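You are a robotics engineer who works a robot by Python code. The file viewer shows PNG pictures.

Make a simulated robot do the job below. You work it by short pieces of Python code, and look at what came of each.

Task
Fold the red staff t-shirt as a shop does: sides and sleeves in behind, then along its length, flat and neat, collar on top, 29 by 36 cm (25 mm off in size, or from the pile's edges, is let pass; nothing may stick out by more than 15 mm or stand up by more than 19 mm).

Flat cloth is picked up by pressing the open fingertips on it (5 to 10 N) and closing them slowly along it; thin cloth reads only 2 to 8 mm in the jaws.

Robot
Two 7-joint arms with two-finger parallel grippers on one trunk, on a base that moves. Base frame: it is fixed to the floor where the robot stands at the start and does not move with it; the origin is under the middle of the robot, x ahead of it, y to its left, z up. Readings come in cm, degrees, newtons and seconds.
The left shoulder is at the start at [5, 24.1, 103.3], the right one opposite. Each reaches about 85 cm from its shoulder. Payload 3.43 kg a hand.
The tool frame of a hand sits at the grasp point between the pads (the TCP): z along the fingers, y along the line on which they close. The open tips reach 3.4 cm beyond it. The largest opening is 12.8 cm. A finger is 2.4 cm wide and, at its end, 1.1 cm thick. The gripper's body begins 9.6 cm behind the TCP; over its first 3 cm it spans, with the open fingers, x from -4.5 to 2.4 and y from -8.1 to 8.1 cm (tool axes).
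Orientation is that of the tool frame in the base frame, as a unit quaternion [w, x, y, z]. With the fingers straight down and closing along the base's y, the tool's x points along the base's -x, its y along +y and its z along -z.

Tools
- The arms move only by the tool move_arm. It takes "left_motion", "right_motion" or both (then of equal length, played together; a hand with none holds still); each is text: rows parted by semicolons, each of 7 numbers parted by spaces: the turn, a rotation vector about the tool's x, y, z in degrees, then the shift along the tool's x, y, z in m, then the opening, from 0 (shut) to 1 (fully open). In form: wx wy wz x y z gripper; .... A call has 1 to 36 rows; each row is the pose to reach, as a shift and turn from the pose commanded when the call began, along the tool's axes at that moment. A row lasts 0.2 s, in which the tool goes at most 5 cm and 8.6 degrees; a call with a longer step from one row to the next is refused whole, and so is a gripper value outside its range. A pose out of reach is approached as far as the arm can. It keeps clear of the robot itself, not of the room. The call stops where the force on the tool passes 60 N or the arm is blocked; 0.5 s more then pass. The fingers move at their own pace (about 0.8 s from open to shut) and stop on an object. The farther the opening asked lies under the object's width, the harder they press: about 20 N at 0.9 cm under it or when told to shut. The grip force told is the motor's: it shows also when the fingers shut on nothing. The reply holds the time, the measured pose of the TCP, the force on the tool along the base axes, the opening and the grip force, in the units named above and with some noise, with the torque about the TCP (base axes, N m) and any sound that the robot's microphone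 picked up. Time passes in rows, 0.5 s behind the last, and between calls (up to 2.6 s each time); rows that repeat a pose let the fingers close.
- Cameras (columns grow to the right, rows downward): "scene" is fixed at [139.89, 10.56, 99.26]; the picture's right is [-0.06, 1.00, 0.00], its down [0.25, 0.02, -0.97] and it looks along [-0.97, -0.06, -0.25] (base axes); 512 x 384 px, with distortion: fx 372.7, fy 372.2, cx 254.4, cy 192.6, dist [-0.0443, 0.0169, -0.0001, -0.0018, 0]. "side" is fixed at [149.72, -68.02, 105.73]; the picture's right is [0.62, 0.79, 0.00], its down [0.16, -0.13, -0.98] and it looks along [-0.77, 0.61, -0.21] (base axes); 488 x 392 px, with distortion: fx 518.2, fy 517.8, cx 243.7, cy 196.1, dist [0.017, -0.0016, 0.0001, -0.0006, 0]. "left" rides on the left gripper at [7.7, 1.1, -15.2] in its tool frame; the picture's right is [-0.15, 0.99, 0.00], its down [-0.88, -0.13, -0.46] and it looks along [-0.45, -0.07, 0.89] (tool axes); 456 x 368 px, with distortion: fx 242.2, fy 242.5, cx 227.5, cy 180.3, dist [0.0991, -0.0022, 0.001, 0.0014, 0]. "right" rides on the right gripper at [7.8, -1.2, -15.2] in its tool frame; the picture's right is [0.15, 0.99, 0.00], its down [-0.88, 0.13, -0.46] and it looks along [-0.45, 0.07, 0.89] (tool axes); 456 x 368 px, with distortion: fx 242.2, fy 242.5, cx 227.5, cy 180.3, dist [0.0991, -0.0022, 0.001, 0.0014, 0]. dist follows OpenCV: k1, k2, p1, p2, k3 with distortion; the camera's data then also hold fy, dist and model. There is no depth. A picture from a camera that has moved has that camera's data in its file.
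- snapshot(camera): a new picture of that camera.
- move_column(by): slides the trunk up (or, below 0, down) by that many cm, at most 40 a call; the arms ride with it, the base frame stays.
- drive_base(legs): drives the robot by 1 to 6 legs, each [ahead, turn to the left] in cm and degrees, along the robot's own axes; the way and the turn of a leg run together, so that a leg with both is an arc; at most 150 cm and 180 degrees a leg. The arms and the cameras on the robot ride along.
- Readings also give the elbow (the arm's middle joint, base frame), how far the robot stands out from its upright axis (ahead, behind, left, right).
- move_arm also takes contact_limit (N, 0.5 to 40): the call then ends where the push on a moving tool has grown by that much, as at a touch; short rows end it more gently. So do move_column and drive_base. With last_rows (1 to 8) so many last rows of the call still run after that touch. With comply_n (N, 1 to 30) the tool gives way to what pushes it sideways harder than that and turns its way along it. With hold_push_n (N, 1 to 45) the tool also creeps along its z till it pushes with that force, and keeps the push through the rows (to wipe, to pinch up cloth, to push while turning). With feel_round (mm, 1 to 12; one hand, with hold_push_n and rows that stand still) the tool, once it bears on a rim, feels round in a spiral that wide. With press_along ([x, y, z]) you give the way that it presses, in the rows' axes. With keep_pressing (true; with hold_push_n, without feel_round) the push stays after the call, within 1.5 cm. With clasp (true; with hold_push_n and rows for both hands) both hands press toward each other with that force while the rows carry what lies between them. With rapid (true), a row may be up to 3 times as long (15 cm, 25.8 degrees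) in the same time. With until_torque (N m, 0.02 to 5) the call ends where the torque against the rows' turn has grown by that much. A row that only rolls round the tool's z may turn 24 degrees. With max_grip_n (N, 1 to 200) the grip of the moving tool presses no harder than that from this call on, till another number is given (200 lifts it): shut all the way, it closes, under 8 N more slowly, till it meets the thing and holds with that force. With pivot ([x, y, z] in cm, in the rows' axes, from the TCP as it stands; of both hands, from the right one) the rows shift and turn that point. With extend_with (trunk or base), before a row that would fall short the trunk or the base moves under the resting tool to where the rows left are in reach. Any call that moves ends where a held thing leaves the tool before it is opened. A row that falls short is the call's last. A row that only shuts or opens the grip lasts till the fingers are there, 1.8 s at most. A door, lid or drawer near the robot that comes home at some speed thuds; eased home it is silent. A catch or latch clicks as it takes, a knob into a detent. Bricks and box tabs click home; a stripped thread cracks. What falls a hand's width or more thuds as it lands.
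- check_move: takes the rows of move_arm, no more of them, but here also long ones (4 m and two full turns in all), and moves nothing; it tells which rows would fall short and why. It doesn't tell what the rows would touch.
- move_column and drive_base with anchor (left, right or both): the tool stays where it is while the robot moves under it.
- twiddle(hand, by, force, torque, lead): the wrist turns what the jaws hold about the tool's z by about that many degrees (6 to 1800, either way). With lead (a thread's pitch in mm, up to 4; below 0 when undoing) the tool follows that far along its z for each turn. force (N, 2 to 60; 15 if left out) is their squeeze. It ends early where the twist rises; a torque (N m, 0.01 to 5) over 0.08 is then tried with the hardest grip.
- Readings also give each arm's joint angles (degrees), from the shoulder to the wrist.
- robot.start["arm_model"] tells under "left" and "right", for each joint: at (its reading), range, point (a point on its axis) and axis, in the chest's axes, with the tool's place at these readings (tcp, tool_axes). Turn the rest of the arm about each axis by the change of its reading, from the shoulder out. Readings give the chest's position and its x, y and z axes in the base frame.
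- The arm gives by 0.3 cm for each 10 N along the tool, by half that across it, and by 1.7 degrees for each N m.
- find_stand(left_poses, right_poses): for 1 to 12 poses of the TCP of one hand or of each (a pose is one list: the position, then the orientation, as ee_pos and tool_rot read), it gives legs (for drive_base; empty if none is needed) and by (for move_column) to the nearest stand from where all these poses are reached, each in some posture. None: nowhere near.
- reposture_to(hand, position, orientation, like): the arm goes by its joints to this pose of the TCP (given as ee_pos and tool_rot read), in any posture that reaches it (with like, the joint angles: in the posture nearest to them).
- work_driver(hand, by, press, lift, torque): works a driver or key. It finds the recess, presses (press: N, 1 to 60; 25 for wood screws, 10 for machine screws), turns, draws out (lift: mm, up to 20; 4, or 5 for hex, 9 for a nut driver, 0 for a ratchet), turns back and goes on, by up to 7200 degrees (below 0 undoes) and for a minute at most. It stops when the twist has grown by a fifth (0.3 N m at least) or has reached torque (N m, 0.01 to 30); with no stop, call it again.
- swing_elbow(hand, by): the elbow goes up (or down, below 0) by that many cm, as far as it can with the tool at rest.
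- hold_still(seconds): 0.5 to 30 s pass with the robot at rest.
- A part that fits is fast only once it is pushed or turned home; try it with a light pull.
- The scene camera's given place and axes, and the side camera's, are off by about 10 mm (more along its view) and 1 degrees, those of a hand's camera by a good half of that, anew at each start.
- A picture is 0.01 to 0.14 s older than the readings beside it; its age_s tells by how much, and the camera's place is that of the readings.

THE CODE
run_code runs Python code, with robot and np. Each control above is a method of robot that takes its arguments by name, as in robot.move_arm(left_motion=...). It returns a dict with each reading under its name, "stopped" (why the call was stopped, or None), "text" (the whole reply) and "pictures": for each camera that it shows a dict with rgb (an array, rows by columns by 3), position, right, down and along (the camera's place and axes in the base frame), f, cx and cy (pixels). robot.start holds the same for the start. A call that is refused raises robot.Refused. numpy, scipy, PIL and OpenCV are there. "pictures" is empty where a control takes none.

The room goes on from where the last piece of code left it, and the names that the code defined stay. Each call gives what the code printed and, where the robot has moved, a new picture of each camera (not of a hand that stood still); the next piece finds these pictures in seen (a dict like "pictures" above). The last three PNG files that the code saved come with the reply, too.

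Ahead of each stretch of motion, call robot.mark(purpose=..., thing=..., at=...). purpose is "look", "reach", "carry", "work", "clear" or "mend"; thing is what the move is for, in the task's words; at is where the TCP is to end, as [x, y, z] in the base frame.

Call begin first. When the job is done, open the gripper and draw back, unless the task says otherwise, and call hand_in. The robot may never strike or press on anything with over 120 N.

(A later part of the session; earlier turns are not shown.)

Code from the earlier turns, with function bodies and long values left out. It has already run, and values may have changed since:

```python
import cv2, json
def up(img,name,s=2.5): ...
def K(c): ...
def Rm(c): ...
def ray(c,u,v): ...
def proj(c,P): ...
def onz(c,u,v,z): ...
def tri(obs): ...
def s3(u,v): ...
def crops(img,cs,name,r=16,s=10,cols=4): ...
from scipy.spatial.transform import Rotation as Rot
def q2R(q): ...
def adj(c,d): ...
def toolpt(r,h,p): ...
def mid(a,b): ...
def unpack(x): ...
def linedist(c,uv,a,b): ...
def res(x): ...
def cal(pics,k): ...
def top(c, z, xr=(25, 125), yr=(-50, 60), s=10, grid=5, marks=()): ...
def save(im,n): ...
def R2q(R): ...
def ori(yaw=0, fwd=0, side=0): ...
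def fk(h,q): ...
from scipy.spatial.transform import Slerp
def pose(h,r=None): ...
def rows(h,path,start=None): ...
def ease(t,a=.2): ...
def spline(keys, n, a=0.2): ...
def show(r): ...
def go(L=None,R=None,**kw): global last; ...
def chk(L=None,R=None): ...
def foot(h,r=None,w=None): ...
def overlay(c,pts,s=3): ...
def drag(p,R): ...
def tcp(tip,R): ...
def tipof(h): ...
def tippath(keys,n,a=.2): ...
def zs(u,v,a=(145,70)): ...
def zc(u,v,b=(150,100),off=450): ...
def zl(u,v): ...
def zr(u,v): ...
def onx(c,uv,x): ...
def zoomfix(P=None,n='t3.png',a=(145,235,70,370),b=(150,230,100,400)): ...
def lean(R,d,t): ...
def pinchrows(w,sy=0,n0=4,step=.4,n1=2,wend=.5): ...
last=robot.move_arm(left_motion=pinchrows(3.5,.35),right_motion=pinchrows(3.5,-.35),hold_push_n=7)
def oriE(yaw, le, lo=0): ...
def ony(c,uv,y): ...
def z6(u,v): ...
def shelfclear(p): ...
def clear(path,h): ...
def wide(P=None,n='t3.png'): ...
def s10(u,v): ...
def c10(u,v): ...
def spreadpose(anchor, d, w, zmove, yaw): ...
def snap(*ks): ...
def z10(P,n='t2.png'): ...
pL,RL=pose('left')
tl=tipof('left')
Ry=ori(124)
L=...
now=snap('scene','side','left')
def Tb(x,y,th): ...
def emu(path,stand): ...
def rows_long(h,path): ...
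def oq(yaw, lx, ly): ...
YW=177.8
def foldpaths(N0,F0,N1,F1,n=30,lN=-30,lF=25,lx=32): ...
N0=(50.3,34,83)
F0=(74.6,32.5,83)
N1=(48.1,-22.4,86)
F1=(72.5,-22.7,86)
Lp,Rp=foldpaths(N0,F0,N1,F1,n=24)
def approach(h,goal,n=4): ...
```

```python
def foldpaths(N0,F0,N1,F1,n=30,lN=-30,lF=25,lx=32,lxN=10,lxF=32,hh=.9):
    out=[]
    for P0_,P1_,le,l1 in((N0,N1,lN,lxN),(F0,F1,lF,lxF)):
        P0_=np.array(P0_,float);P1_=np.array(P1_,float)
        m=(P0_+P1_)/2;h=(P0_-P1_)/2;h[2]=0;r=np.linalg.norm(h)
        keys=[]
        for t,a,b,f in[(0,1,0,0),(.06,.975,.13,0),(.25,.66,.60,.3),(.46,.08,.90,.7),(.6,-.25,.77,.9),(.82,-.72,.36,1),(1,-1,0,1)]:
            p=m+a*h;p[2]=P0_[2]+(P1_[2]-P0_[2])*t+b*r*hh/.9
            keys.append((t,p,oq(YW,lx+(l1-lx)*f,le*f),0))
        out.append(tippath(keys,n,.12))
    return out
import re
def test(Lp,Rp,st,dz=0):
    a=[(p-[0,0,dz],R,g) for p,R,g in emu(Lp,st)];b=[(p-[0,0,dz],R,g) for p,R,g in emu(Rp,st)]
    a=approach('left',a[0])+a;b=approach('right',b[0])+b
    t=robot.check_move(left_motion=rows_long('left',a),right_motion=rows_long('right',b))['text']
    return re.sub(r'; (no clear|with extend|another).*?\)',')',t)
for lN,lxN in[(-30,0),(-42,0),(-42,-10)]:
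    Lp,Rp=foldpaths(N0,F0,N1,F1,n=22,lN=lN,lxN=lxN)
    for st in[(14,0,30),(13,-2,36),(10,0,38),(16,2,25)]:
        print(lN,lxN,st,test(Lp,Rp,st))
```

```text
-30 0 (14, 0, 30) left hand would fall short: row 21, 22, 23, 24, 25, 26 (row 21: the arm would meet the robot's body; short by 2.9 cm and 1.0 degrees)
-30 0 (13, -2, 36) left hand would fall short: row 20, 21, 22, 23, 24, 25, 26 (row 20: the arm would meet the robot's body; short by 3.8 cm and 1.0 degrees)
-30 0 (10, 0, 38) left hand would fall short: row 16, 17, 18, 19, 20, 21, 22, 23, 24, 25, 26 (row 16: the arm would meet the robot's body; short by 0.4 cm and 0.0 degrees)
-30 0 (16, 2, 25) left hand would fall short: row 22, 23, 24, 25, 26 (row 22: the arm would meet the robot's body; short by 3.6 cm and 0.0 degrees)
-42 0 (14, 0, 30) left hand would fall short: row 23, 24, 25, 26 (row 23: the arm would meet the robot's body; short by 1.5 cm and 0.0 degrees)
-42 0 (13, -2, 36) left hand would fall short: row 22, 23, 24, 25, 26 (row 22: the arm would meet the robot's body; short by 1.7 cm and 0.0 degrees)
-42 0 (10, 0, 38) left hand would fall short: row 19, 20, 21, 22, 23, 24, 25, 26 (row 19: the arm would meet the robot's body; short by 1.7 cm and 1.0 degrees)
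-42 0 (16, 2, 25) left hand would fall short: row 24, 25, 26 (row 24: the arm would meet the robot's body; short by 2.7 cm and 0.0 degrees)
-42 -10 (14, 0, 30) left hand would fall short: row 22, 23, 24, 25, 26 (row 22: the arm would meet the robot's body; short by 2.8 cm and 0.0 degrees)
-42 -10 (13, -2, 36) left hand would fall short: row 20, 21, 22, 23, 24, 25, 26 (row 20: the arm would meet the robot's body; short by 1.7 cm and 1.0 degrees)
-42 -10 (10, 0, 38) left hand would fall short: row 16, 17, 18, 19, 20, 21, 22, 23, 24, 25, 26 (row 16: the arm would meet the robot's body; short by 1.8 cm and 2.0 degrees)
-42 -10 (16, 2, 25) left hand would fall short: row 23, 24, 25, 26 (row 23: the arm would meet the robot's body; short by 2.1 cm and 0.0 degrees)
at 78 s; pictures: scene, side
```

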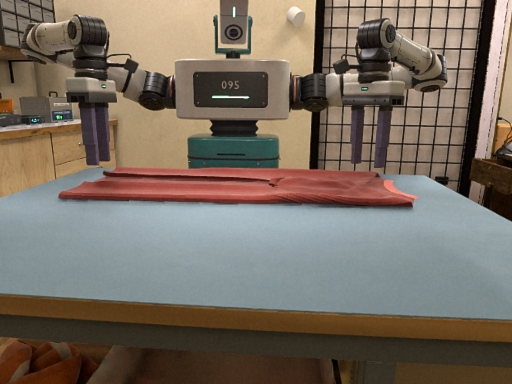

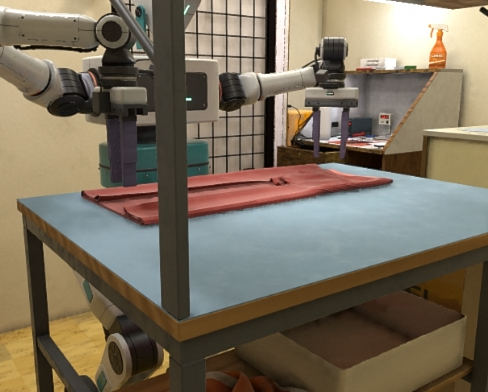

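```python
def seg2(Ns,Fs,N1,F1,n=22,lN=0,lF=25,lxN=0,lxF=28,RN=None,RF=None,hh=27):
    out=[]
    for Ps,P1,le,l1,R0,isN in((Ns,N1,lN,lxN,RN,1),(Fs,F1,lF,lxF,RF,0)):
        Ps=np.array(Ps,float);P1=np.array(P1,float)
        def at(y,z): 
            s=(y-Ps[1])/(P1[1]-Ps[1]);return np.array([Ps[0]+s*(P1[0]-Ps[0]),y,z])
        keys=[(0,Ps,R0,0),(.3,at(6.5,83+hh),oq(YW,15 if isN else 32,0 if isN else 35),0),(.52,at(-4,83+hh*.80),oq(YW,8 if isN else 30,le*.5 if isN else 32),0),(.8,at(-15.5,83+hh*.40),oq(YW,l1,le),0),(1,P1,oq(YW,l1,le),0)]
        out.append(tippath(keys,n,.15))
    return out
Ns=(49.7,23,101.5);Fs=(73.6,22,101);RNs=oq(YW,22,0);RFs=oq(YW,32,32)
L1=tippath([(0,N0,oq(YW,28,0),0),(1,Ns,RNs,0)],8);R1=tippath([(0,F0,oq(YW,28,0),0),(1,Fs,RFs,0)],8)
for st in[(16,0,30),(17,-1,30),(17,-1,34),(18,-1,30)]: print('first',st,test(L1,R1,st))
for lN in(0,15):
  L2,R2=seg2(Ns,Fs,N1,F1,RN=RNs,RF=RFs,lN=lN)
  print(clear(R2,'right').min())
  for st in[(17,-1,0),(17,-1,-8),(17,-1,-15),(12,-2.5,0)]: print('second',lN,st,test(L2,R2,st))
```

```text
first (16, 0, 30) every row is in reach
first (17, -1, 30) every row is in reach
first (17, -1, 34) every row is in reach
first (18, -1, 30) every row is in reach
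4.4
second 0 (17, -1, 0) left hand would fall short: row 22, 23, 24, 25, 26 (row 22: the arm would meet the robot's body; short by 2.7 cm and 0.0 degrees)
second 0 (17, -1, -8) left hand would fall short: row 26 (row 26: the arm would meet the robot's body; short by 0.3 cm and 0.0 degrees)
right hand would fall short: row 4, 5, 6 (row 4: the arm would meet the robot's body; short by 2.1 cm and 4.0 degrees)
second 0 (17, -1, -15) right hand would fall short: row 4, 5, 6, 7, 8 (row 4: the arm would meet the robot's body; short by 6.9 cm and 10.0 degrees)
second 0 (12, -2.5, 0) left hand would fall short: row 23, 24, 25, 26 (row 23: the arm would meet the robot's body; short by 1.8 cm and 0.0 degrees)
right hand would fall short: row 4, 5 (row 4: the arm would meet the robot's body; short by 0.7 cm and 1.0 degrees)
4.4
second 15 (17, -1, 0) left hand would fall short: row 19, 20, 21, 22, 23, 24, 25, 26 (row 19: the arm would meet the robot's body; short by 2.6 cm and 2.0 degrees)
second 15 (17, -1, -8) left hand would fall short: row 20, 21, 22, 23, 24, 25, 26 (row 20: the arm would meet the other arm; short by 1.3 cm and 1.0 degrees)
right hand would fall short: row 4, 5, 6 (row 4: the arm would meet the robot's body; short by 2.1 cm and 4.0 degrees)
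second 15 (17, -1, -15) left hand would fall short: row 20, 21, 22, 23, 24, 25, 26 (row 20: the arm would meet the other arm; short by 1.3 cm and 1.0 degrees)
right hand would fall short: row 4, 5, 6, 7, 8 (row 4: the arm would meet the robot's body; short by 6.9 cm and 10.0 degrees)
second 15 (12, -2.5, 0) left hand would fall short: row 19, 20, 21, 22, 23, 24, 25, 26 (row 19: the arm would meet the robot's body; short by 1.8 cm and 1.0 degrees)
right hand would fall short: row 4, 5 (row 4: the arm would meet the robot's body; short by 0.7 cm and 1.0 degrees)
at 78 s; pictures: scene, side
```

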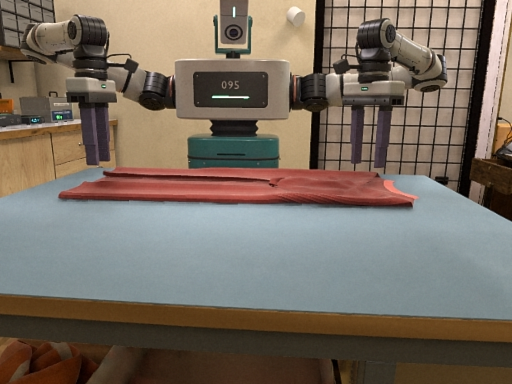

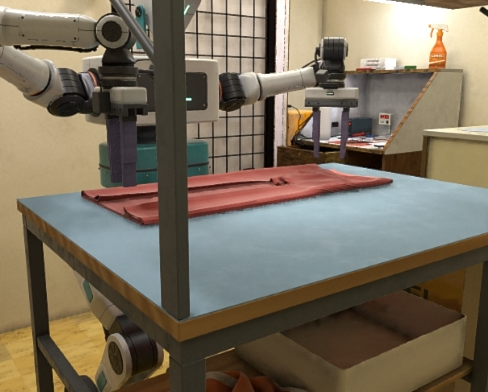

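```python
def sweep(N0,F0,N1,F1,n=24,lN=-35,lF=25,lx=28,hh=27.5,stop=(6.0,6.0),R0s=None):
    out=[];ends=[]
    for i,(P0_,P1_,le,l1) in enumerate(((N0,N1,lN,2),(F0,F1,lF,30))):
        P0_=np.array(P0_,float);P1_=np.array(P1_,float)
        m=(P0_+P1_)/2;h=(P0_-P1_)/2;h[2]=0;r=np.linalg.norm(h)
        keys=[]
        for t,a,z,f in[(0,1,0,0),(.06,.975,3.3,0),(.28,.66,17.5,.2),(.52,.08,hh,.6),(.68,-.25,23.3,.85),(1,-1+stop[0]/r,stop[1]+P1_[2]-P0_[2],1)]:
            p=m+a*h;p[2]=P0_[2]+z
            keys.append((t,p,R0s[i] if (t==0 and R0s) else oq(YW,lx+(l1-lx)*f,le*f),0))
        out.append(tippath(keys,n,.12));ends.append(keys[-1])
    return out[0],out[1],ends
Lp,Rp,ends=sweep(N0,F0,N1,F1)
print(clear(Rp,'right').min())
for st in[(17,-1,30),(17,-1,26),(18,-1,24),(18,-1,21)]: print('first',st,test(Lp,Rp,st))
for lN in(0,12):
  L2=tippath([(0,)+ends[0][1:],(1,N1,oq(YW,0,lN),0)],5);R2=tippath([(0,)+ends[1][1:],(1,F1,oq(YW,15,25),0)],5)
  L2+=tippath([(0,N1,oq(YW,0,lN),4),(1,np.array(N1)+[0,-9,-1],oq(YW,0,-10),4)],4);R2+=tippath([(0,F1,oq(YW,15,25),4),(1,np.array(F1)+[0,-9,-1],oq(YW,10,10),4)],4)
  for st in[(17,-1,-10),(17,-1,-18),(17,-1,-25)]: print('second',lN,st,test(L2,R2,st))
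```

```text
4.3
first (17, -1, 30) every row is in reach
first (17, -1, 26) right hand would fall short: row 4, 5, 6, 7, 8 (row 4: the arm would meet the robot's body; short by 2.1 cm and 6.0 degrees)
first (18, -1, 24) right hand would fall short: row 4, 5, 6, 7, 8 (row 4: the arm would meet the robot's body; short by 3.2 cm and 9.0 degrees)
first (18, -1, 21) right hand would fall short: row 4, 5, 6, 7, 8, 9 (row 4: the arm would meet the robot's body; short by 5.0 cm and 13.0 degrees)
second 0 (17, -1, -10) left hand would fall short: row 11, 12, 13 (row 11: the arm would meet the robot's body; short by 1.5 cm and 2.0 degrees)
second 0 (17, -1, -18) every row is in reach
second 0 (17, -1, -25) every row is in reach
second 12 (17, -1, -10) left hand would fall short: row 8, 9, 10, 11, 12, 13 (row 8: the arm would meet the robot's body; short by 0.9 cm and 4.0 degrees)
second 12 (17, -1, -18) every row is in reach
second 12 (17, -1, -25) every row is in reach
at 78 s; pictures: scene, side
```

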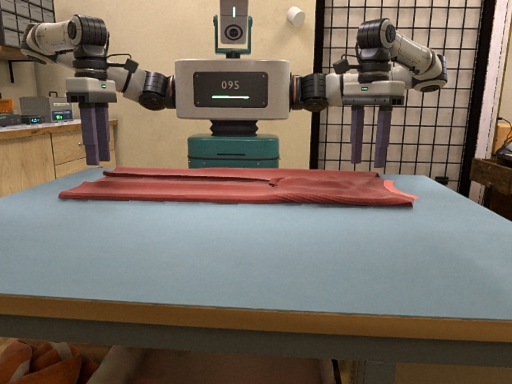

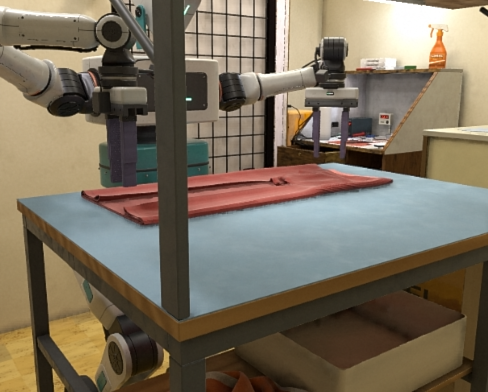

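```python
print(test(Lp,Rp,(17,-1,33.5)))
robot.mark(purpose='reach',thing='red staff t-shirt: both shoulders',at=[73,32.5,86])
last=robot.drive_base(legs=[[-4.2,32]]);show(last)
```

```text
left hand would fall short: row 27, 28 (row 27: the arm would meet the robot's body; short by 0.7 cm and 0.0 degrees)
t 80.3 stopped None
left [31.5, 46.29, 90.42] z [ 0.  0. -1.] F [-0.5, -0.7, 0.4] w 5.54 gf 0.1 q [116.9, 70.6, -100.0, 117.1, -75.3, 99.8, -9.0] el [2.6, 52.1, 108.5]
right [64.73, -2.48, 90.41] z [-0. -0. -1.] F [0.1, 0.1, 0.1] w 4.36 gf 0.2 q [129.8, 55.2, -118.3, 112.7, -67.9, 87.3, -37.5] el [59.2, -31.9, 114.8]
chest [16.53, -1.15, 103.28] base [16.77, -1.04, 31.4]
at 80 s; pictures: scene, right, left, side
```

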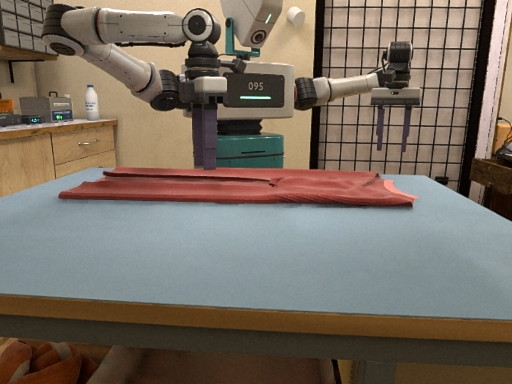

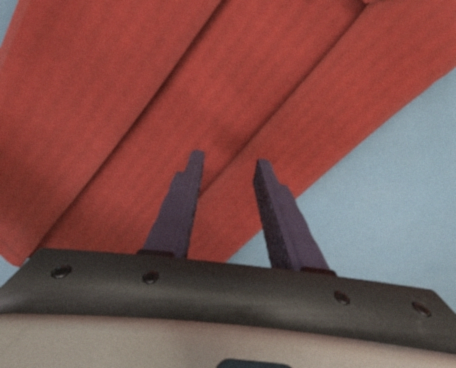

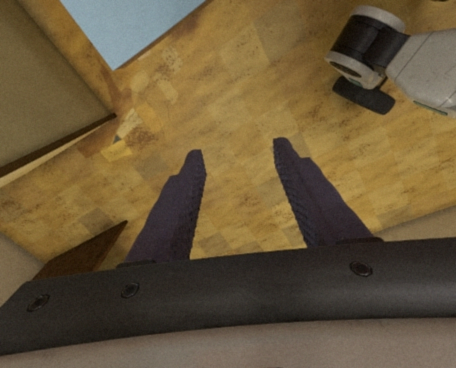

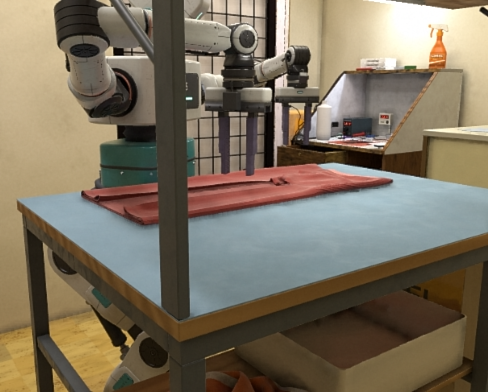

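```python
pL,RL=pose('left');pR,RR=pose('right')
RG=oq(YW,28,0)
hN=np.array([50.3,35.1,85.7]);hF=np.array([74.5,33.6,85.7])
L=tippath([(0,tipof('left'),RL,5.5),(.6,(44,38.5,87.2),oq(172,22,0),4.2),(1,hN,RG,3.8)],22)
R=tippath([(0,tipof('right'),RR,4.4),(.6,(70.5,19,87.2),ori(-135,16,0),4),(1,hF,RG,3.8)],22)
print(clear(R,'right').min())
t=robot.check_move(left_motion=rows('left',L),right_motion=rows('right',R))['text'];print(t)
if 'every row' in t:
    robot.mark(purpose='reach',thing='red staff t-shirt: both shoulders',at=list(R[-1][0]))
    r=go(L,R)
```

```text
10.2
every row is in reach
t 85.7 stopped None
left [48.65, 35.1, 88.71] z [ 0.47  0.01 -0.88] F [-1.3, -1.0, -0.5] w 3.86 gf 0.0 q [108.8, 51.9, -99.0, 122.8, -95.8, 67.4, 40.2] el [12.8, 52.1, 109.7]
right [72.84, 33.59, 88.64] z [ 0.47 -0.   -0.88] F [1.1, -1.3, -1.3] w 3.76 gf 0.0 q [98.9, -16.6, -98.0, 27.4, -103.7, 85.8, 77.5] el [52.3, 5.2, 107.6]
chest [16.52, -1.15, 103.36] base [16.76, -1.05, 31.5]
  > left joints allow a turn about the tool's z of: [210.0, -130.0]
  > right joints allow a turn about the tool's z of: [90.0, -250.0]
at 86 s; pictures: scene, right, left, side
```

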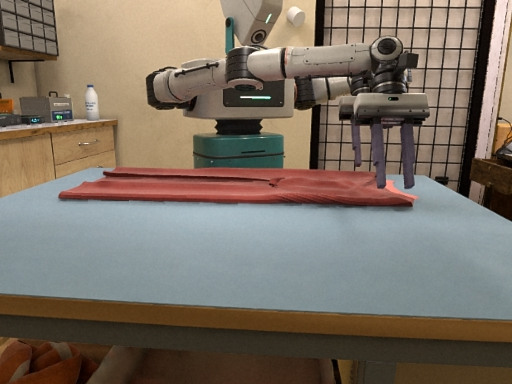

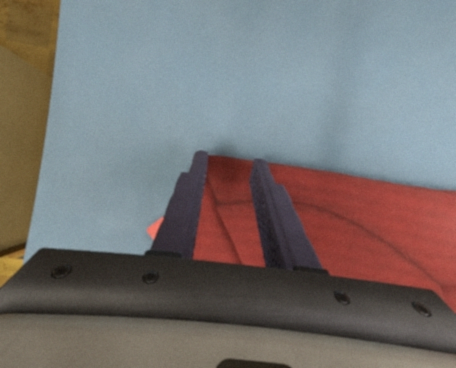

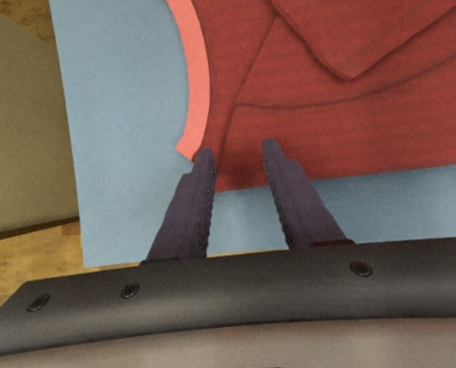

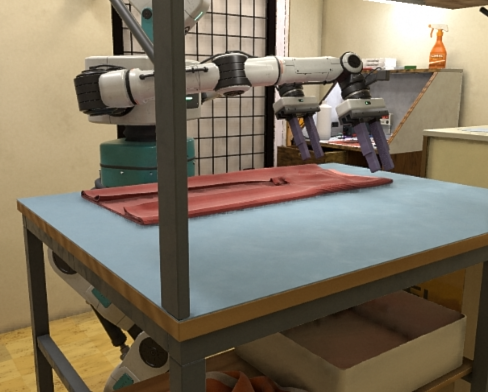

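```python
a=top(cal(seen,'left'),83.0,xr=(40,64),yr=(24,46),s=30,grid=2,marks=foot('left'))
b=top(cal(seen,'right'),83.0,xr=(60,84),yr=(24,46),s=30,grid=2,marks=foot('right'))
save(np.hstack([a,b]),'t1.png')
print(tipof('left'),tipof('right'))
```

```text
[50.24735748 35.1182004  85.70864733] [74.42388018 33.58370085 85.63146483]
at 86 s; pictures: t1.png
```

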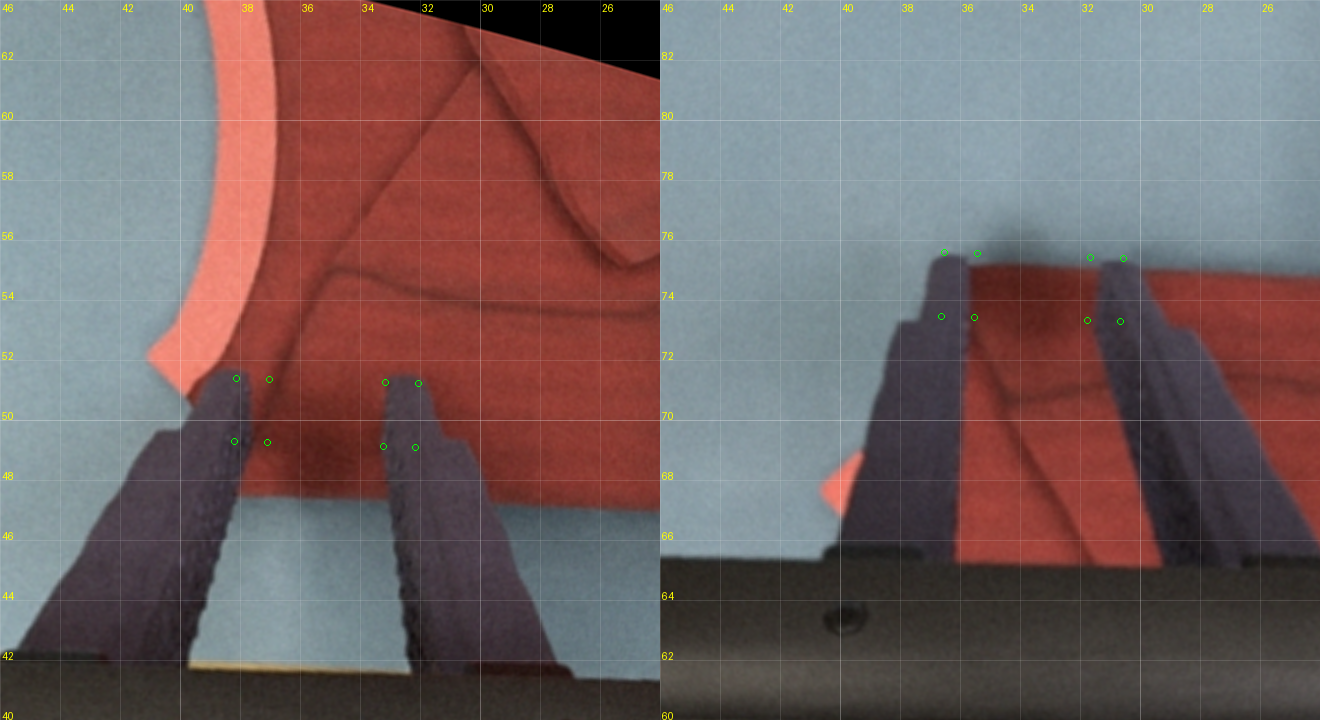

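```python
pL,RL=pose('left');pR,RR=pose('right')
gN=np.array([50.05,35.05,83.3]);gF=np.array([74.1,33.15,83.3])
L=tippath([(0,tipof('left'),RL,3.8),(1,gN,RG,3.8)],4)
R=tippath([(0,tipof('right'),RR,3.8),(1,gF,RG,3.8)],4)
chk(L,R)
go(L,R)
robot.mark(purpose='work',thing='red staff t-shirt: pinch up both shoulders',at=list(R[-1][0]))
last=robot.move_arm(left_motion=pinchrows(3.8,.35,wend=.9),right_motion=pinchrows(3.8,.35,wend=.9),hold_push_n=8);show(last)
print(tipof('left'),tipof('right'))
now=snap('scene','side','left','right')
save(np.hstack([cv2.resize(now[h]['rgb'][60:260,140:330],None,fx=4,fy=4,interpolation=cv2.INTER_CUBIC) for h in('left','right')]),'t1.png')
z10(now)
```

```text
every row is in reach
t 87.0 stopped None
left [48.45, 35.05, 86.28] z [ 0.47 -0.01 -0.88] F [-0.1, -1.4, 1.4] w 3.86 gf 0.0 q [105.7, 52.8, -100.3, 123.8, -99.3, 64.8, 40.6] el [12.6, 52.3, 108.5]
right [72.54, 33.16, 86.35] z [ 0.47  0.   -0.88] F [0.7, -1.4, 0.0] w 3.76 gf 0.0 q [97.3, -13.0, -99.0, 35.1, -104.7, 84.5, 83.0] el [53.9, 4.0, 106.9]
chest [16.52, -1.16, 103.37] base [16.76, -1.05, 31.5]
  > left joints allow a turn about the tool's z of: [210.0, -130.0]
  > right joints allow a turn about the tool's z of: [90.0, -250.0]
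t 94.9 stopped None
left [48.8, 34.05, 85.97] z [ 0.48 -0.   -0.88] F [-0.8, 0.0, 9.7] w 0.73 gf 4.7 q [104.9, 50.8, -100.2, 124.2, -101.3, 65.1, 43.4] el [13.7, 52.1, 108.5]
right [72.93, 32.28, 85.91] z [ 0.48  0.01 -0.88] F [-1.0, -1.4, 7.9] w 0.82 gf 3.3 q [97.2, -10.1, -99.4, 39.7, -105.2, 84.1, 84.9] el [55.1, 2.9, 106.8]
chest [16.39, -1.22, 103.37] base [16.76, -1.04, 31.5]
  > left joints allow a turn about the tool's z of: [210.0, -130.0]
  > right joints allow a turn about the tool's z of: [90.0, -250.0]
[50.41598582 34.04962578 82.97858065] [74.54643449 32.30432877 82.91892199]
at 95 s; pictures: scene, right, left, side, t1.png, t2.png
```

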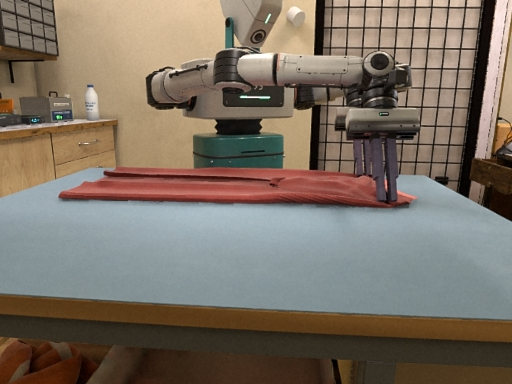

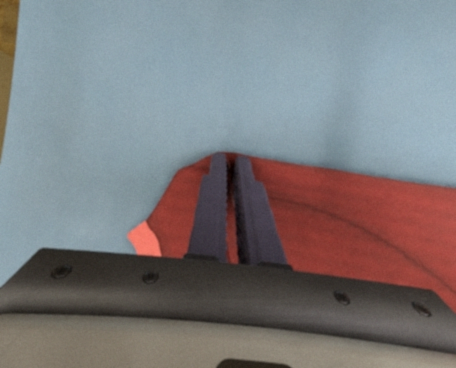

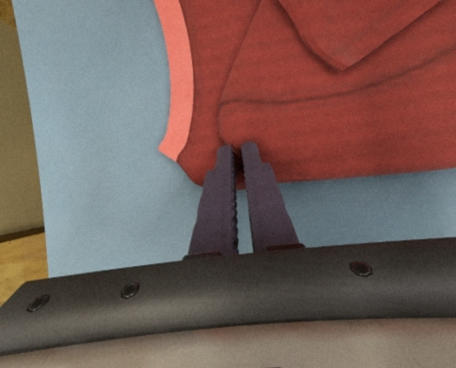

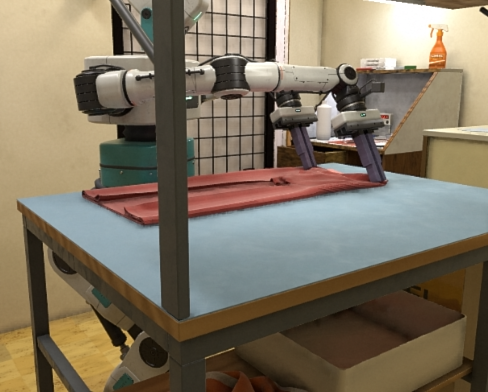

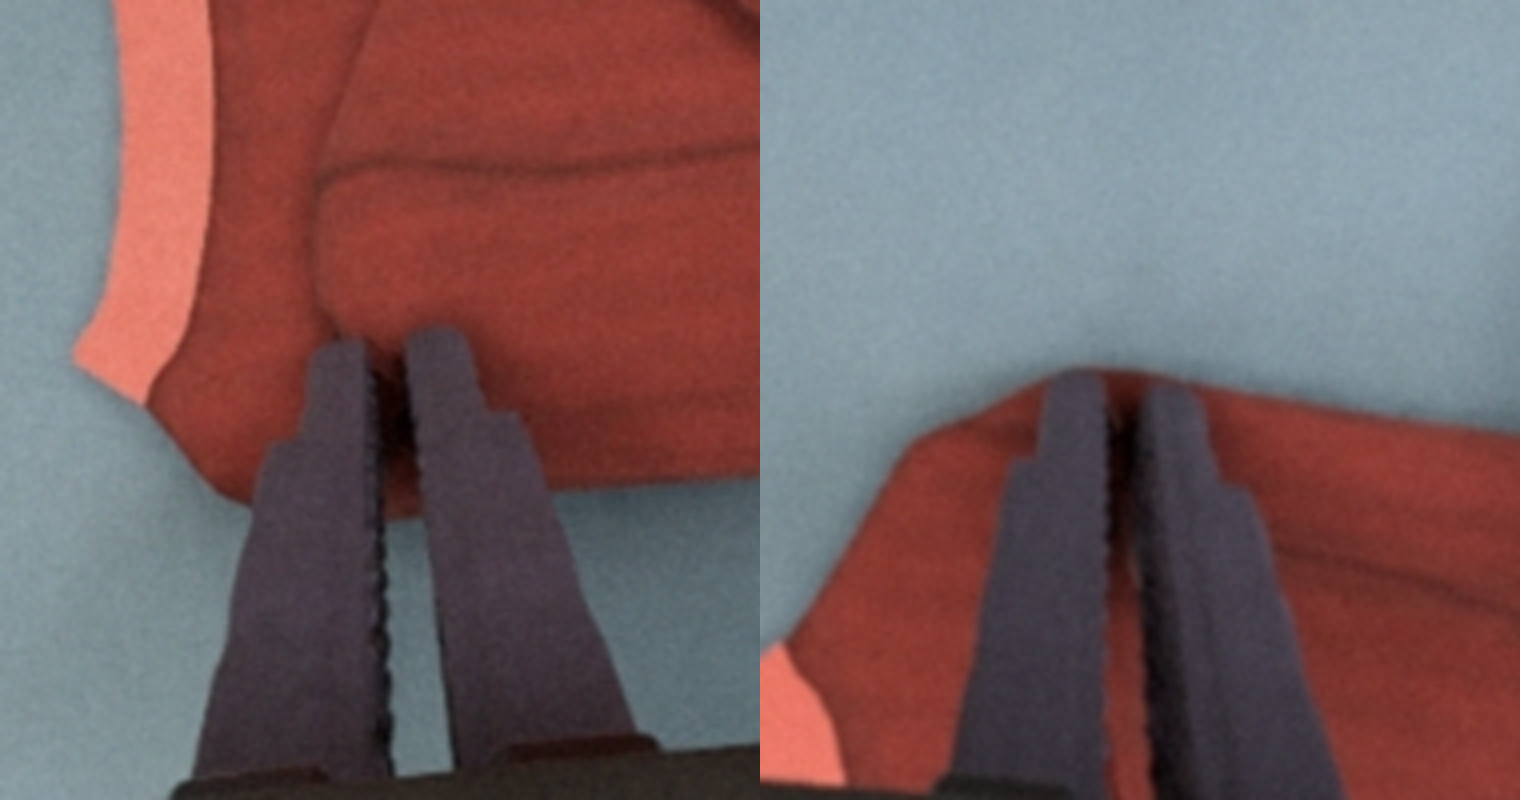

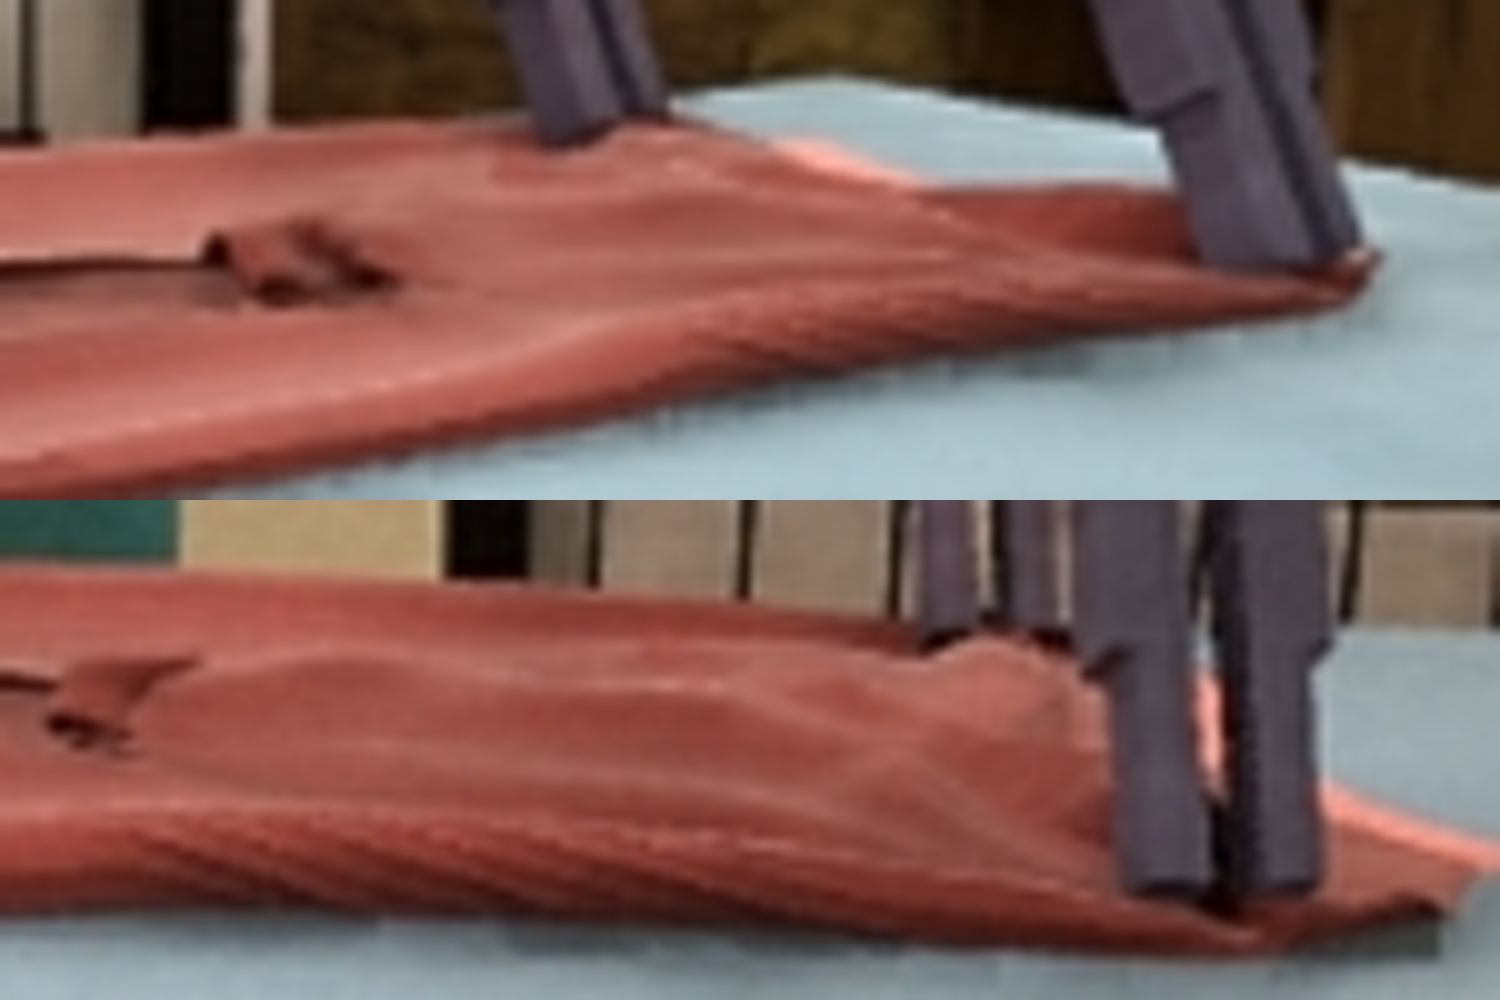

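```python
def unpinch(w=4.0,sy=-.35,w0=.8):
    out=[f'0 0 0 0 {sy*(x-w0)/100:.5f} 0 {x/12.8:.4f}' for x in np.linspace(w0+.5,w,7)]
    out+=[out[-1]]
    # then up by 1.5 cm (base z in tool axes)
    up_=pose('left')[1].T@np.array([0,0,1.])
    for h in(.8,1.8):
        s=up_*h/100+np.array([0,sy*(w-w0)/100,0]);out.append(f'0 0 0 {s[0]:.5f} {s[1]:.5f} {s[2]:.5f} {w/12.8:.4f}')
    return '; '.join(out)
robot.mark(purpose='mend',thing='red staff t-shirt: let the flaps go to grip all layers',at=[72.9,33.4,87.7])
last=robot.move_arm(left_motion=unpinch(),right_motion=unpinch());show(last)
now=snap('scene','side','left','right')
a=top(cal(now,'left'),82.8,xr=(40,64),yr=(24,46),s=30,grid=2,marks=foot('left'))
b=top(cal(now,'right'),82.8,xr=(60,84),yr=(24,46),s=30,grid=2,marks=foot('right'))
save(np.hstack([a,b]),'t1.png');z10(now)
print(tipof('left'),tipof('right'))
```

```text
t 97.4 stopped None
left [48.88, 35.13, 87.26] z [ 0.47 -0.   -0.88] F [-0.3, -0.7, -0.6] w 3.96 gf 0.0 q [106.0, 51.9, -98.7, 122.6, -97.8, 66.5, 39.9] el [13.1, 52.2, 108.8]
right [73.1, 33.26, 87.08] z [ 0.47  0.   -0.88] F [0.4, -1.8, -0.4] w 3.96 gf 0.1 q [97.7, -14.2, -98.8, 31.9, -104.5, 84.6, 80.7] el [53.4, 4.4, 107.0]
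chest [16.52, -1.15, 103.35] base [16.76, -1.05, 31.5]
  > left joints allow a turn about the tool's z of: [210.0, -130.0]
  > right joints allow a turn about the tool's z of: [90.0, -250.0]
[50.4711014  35.12196468 84.25528175] [74.70302683 33.26652549 84.08162338]
at 97 s; pictures: scene, right, left, side, t1.png, t2.png
```

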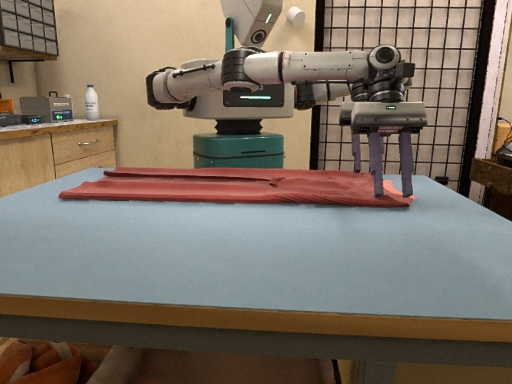

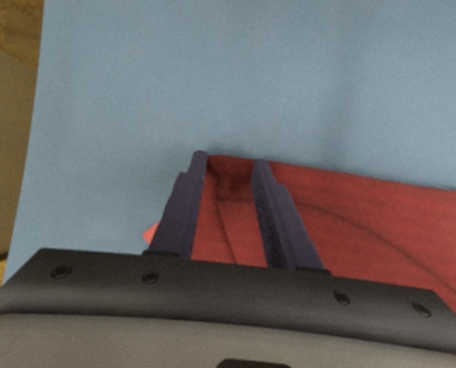

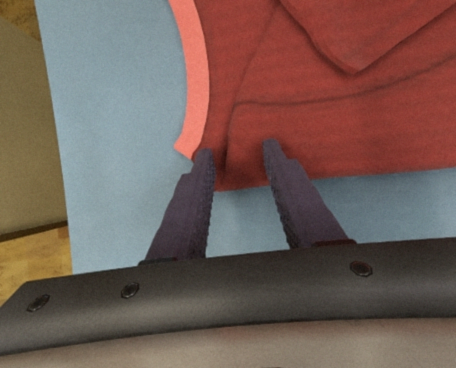

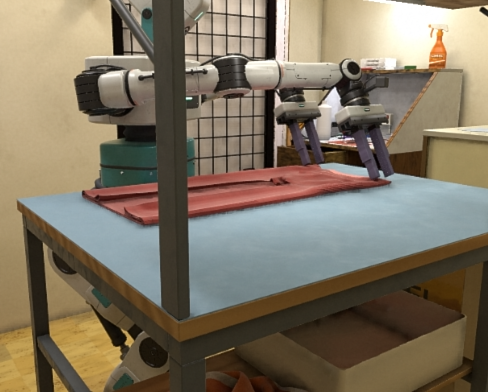

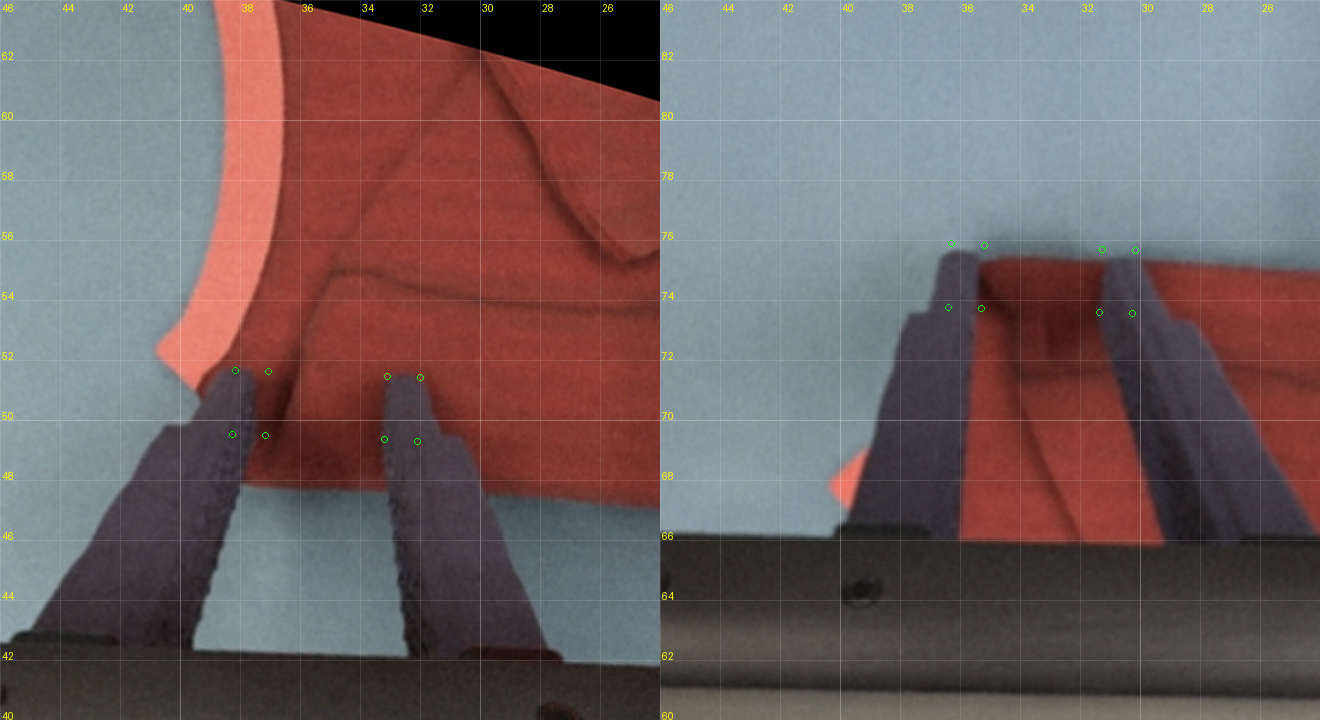

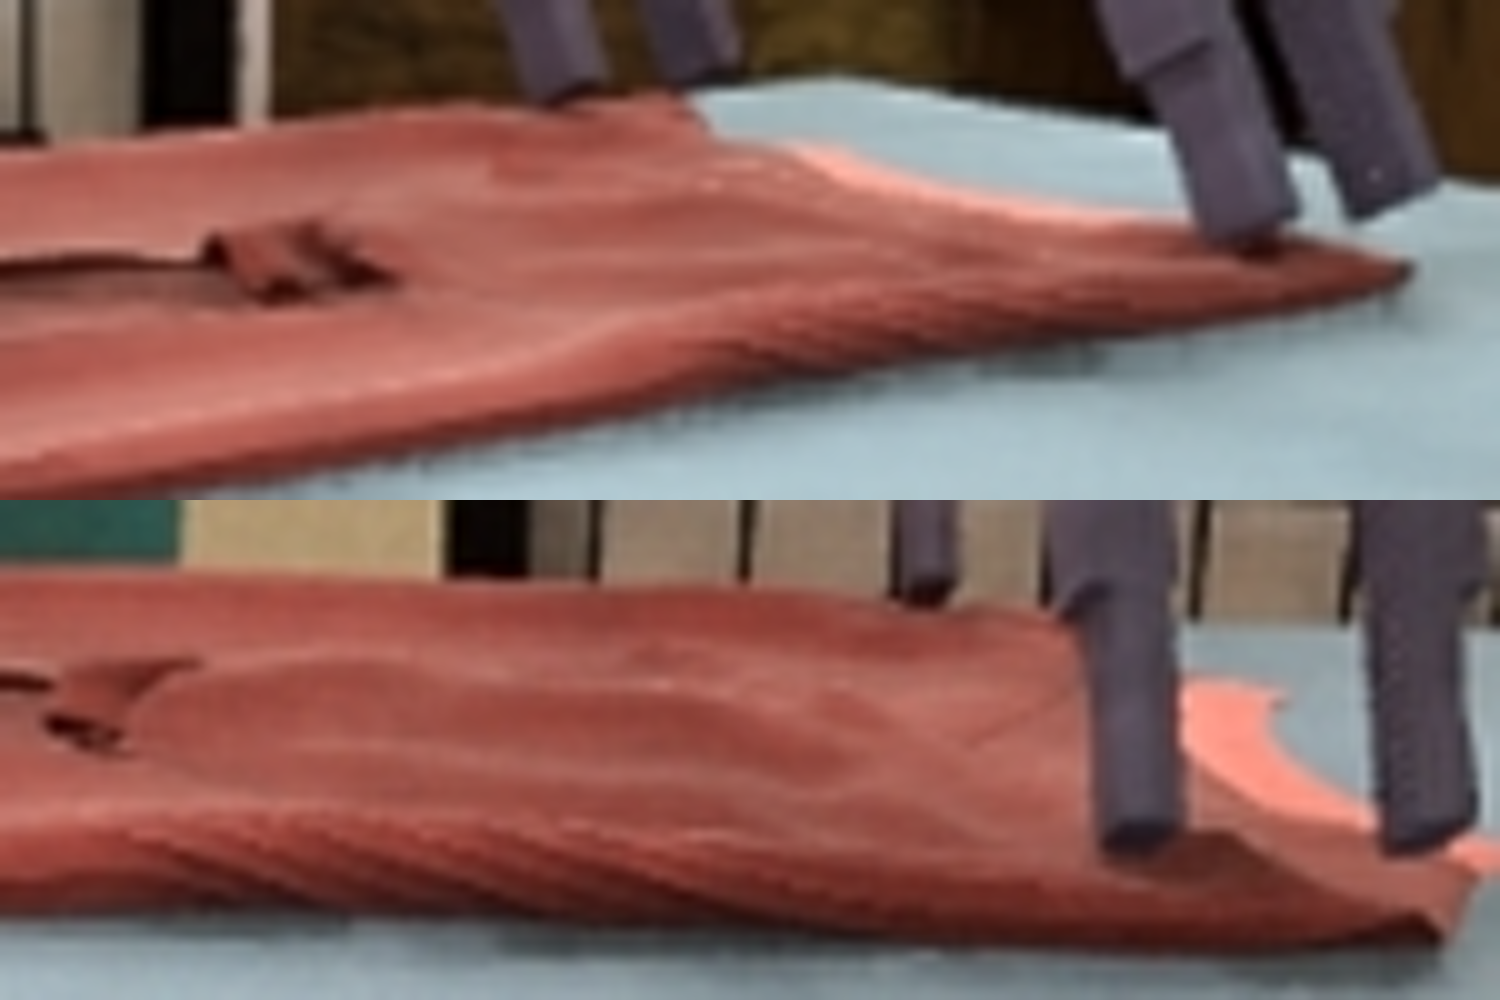

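```python
pL,RL=pose('left');pR,RR=pose('right')
RG2=oq(YW,29,-6)
gN=np.array([51.05,35.35,83.4]);gF=np.array([73.75,33.55,83.4])
L=tippath([(0,tipof('left'),RL,4.0),(.6,gN+[0,0,.7],RG2,4.0),(1,gN,RG2,4.0)],5)
R=tippath([(0,tipof('right'),RR,4.0),(.6,gF+[0,0,.7],RG2,4.0),(1,gF,RG2,4.0)],5)
t=robot.check_move(left_motion=rows('left',L),right_motion=rows('right',R))['text'];print(t)
def pinch2(Rt,w=4.0,n0=4,step=.4,n1=2,wend=1.0,k=.42,tilt=6):
    ws=[w]*n0+list(np.arange(w-step,0.39,-step))+[0]*(1+n1);out=[]
    hd=Rt[:,1].copy();hd[2]=0;hd/=np.linalg.norm(hd)
    for x in ws:
        c=w-max(x,wend);s=Rt.T@(hd*k*c+np.array([0,0,-.55*c*np.sin(np.radians(tilt))]))/100
        out.append(f'0 0 0 {s[0]:.5f} {s[1]:.5f} {s[2]:.5f} {x/12.8:.4f}')
    return '; '.join(out)
if 'every row' in t:
    robot.mark(purpose='work',thing='red staff t-shirt: pinch up both shoulders',at=list(R[-1][0]))
    go(L,R)
    last=robot.move_arm(left_motion=pinch2(RG2),right_motion=pinch2(RG2),hold_push_n=8);show(last)
    print(tipof('left'),tipof('right'))
    now=snap('scene','side','left','right')
    save(np.hstack([cv2.resize(now[h]['rgb'][60:260,140:330],None,fx=4,fy=4,interpolation=cv2.INTER_CUBIC) for h in('left','right')]),'t1.png')
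    z10(now)
```

```text
right hand would fall short: row 2, 3, 4, 5 (row 2: the arm would meet the robot's body; short by 0.5 cm and 2.0 degrees; no clear posture reaches the last pose from here; it does with the base 10.0 cm ahead and 0.0 to the left and the trunk moved by -15.0; it does with the tool turned by [13.0, 0.0, 7.0] degrees about the base axes; with extend_with the robot looks for a place from which the rows are in reach)
at 97 s; pictures: scene, side
```

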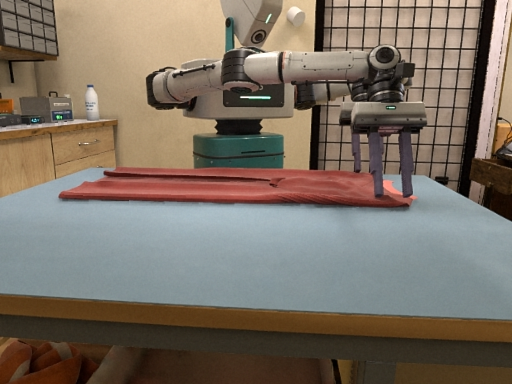

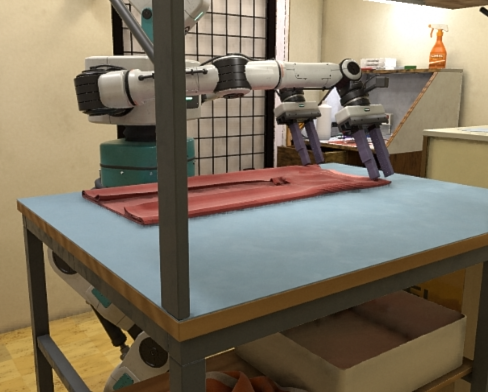

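```python
def oz(yaw,lx,ly):
    return Rot.from_euler('z',yaw-180,degrees=True).as_matrix()@ori(180,lx,ly)
RGN=oz(178,28,-6)
for yw,lx in[(183,28),(186,28),(189,28),(186,25)]:
    RGF=oz(yw,lx,-6)
    L=tippath([(0,tipof('left'),RL,4.0),(.6,gN+[0,0,.7],RGN,4.0),(1,gN,RGN,4.0)],5)
    R=tippath([(0,tipof('right'),RR,4.0),(.6,gF+[0,0,.7],RGF,4.0),(1,gF,RGF,4.0)],5)
    print(yw,lx,robot.check_move(left_motion=rows('left',L),right_motion=rows('right',R))['text'][:150])
```

```text
183 28 right hand would fall short: row 2, 3, 4, 5 (row 2: the arm would meet the robot's body; short by 0.3 cm and 2.0 degrees; no clear posture reaches the
186 28 right hand would fall short: row 3, 4, 5 (row 3: the arm would meet the robot's body; short by 0.2 cm and 4.0 degrees; no clear posture reaches the la
189 28 every row is in reach
186 25 right hand would fall short: row 3, 4, 5 (row 3: the arm would meet the robot's body; short by 0.4 cm and 7.0 degrees; no clear posture reaches the la
at 97 s; pictures: scene, side
```

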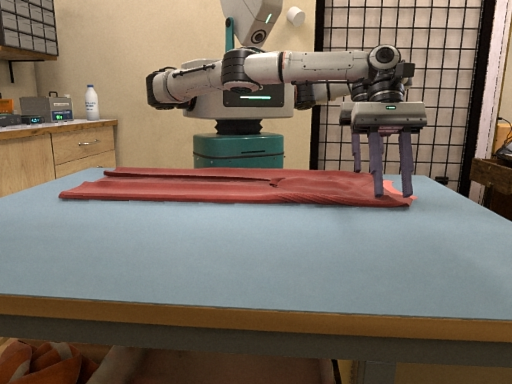

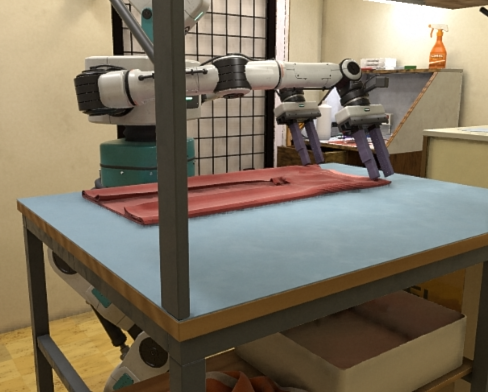

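```python
RGF=oz(191,29,-6);gF=np.array([73.95,33.75,83.4])
L=tippath([(0,tipof('left'),RL,4.0),(.6,gN+[0,0,.7],RGN,4.0),(1,gN,RGN,4.0)],6)
R=tippath([(0,tipof('right'),RR,4.0),(.6,gF+[0,0,.7],RGF,4.0),(1,gF,RGF,4.0)],6)
t=robot.check_move(left_motion=rows('left',L),right_motion=rows('right',R))['text'];print(t)
if 'every row' in t:
    robot.mark(purpose='work',thing='red staff t-shirt: pinch up both shoulders',at=list(R[-1][0]))
    go(L,R)
    print(tipof('left'),tipof('right'),pose('right')[1][:,1])
    last=robot.move_arm(left_motion=pinch2(RGN),right_motion=pinch2(RGF),hold_push_n=8);show(last)
    print(tipof('left'),tipof('right'))
    now=snap('scene','side','left','right')
    save(np.hstack([cv2.resize(now[h]['rgb'][60:260,140:330],None,fx=4,fy=4,interpolation=cv2.INTER_CUBIC) for h in('left','right')]),'t1.png')
    z10(now)
```

```text
every row is in reach
t 99.0 stopped None
left [49.51, 35.71, 86.32] z [ 0.46 -0.11 -0.88] F [-0.2, -0.5, 0.4] w 3.96 gf 0.1 q [102.5, 54.3, -97.5, 118.4, -92.2, 61.9, 33.9] el [12.0, 52.6, 107.4]
right [72.28, 33.79, 86.37] z [ 0.49  0.   -0.87] F [1.1, -1.7, -0.1] w 3.96 gf 0.1 q [97.4, -14.7, -100.3, 33.8, -105.0, 84.0, 68.7] el [53.2, 4.6, 106.8]
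chest [16.52, -1.15, 103.36] base [16.76, -1.05, 31.5]
  > left joints allow a turn about the tool's z of: [200.0, -130.0]
  > right joints allow a turn about the tool's z of: [100.0, -240.0]
[51.08973066 35.32619227 83.33384148] [73.95315506 33.80074546 83.41019651] [ 0.18879919 -0.97657999  0.10318135]
t 107.3 stopped None
left [49.98, 34.48, 85.9] z [ 0.48 -0.1  -0.87] F [-0.6, 2.4, 8.9] w 0.63 gf 8.5 q [101.6, 52.5, -97.6, 119.4, -95.3, 61.2, 37.8] el [13.0, 52.4, 107.2]
right [72.99, 32.65, 85.82] z [ 0.5   0.01 -0.87] F [-1.5, 0.1, 9.0] w 0.66 gf 5.6 q [97.3, -10.9, -100.7, 39.5, -105.7, 83.3, 70.9] el [54.8, 3.2, 106.8]
chest [16.4, -1.22, 103.37] base [16.76, -1.05, 31.5]
  > left joints allow a turn about the tool's z of: [210.0, -130.0]
  > right joints allow a turn about the tool's z of: [100.0, -240.0]
[51.6037583  34.12807133 82.93359558] [74.68610408 32.67684613 82.87339004]
at 107 s; pictures: scene, right, left, side, t1.png, t2.png
```

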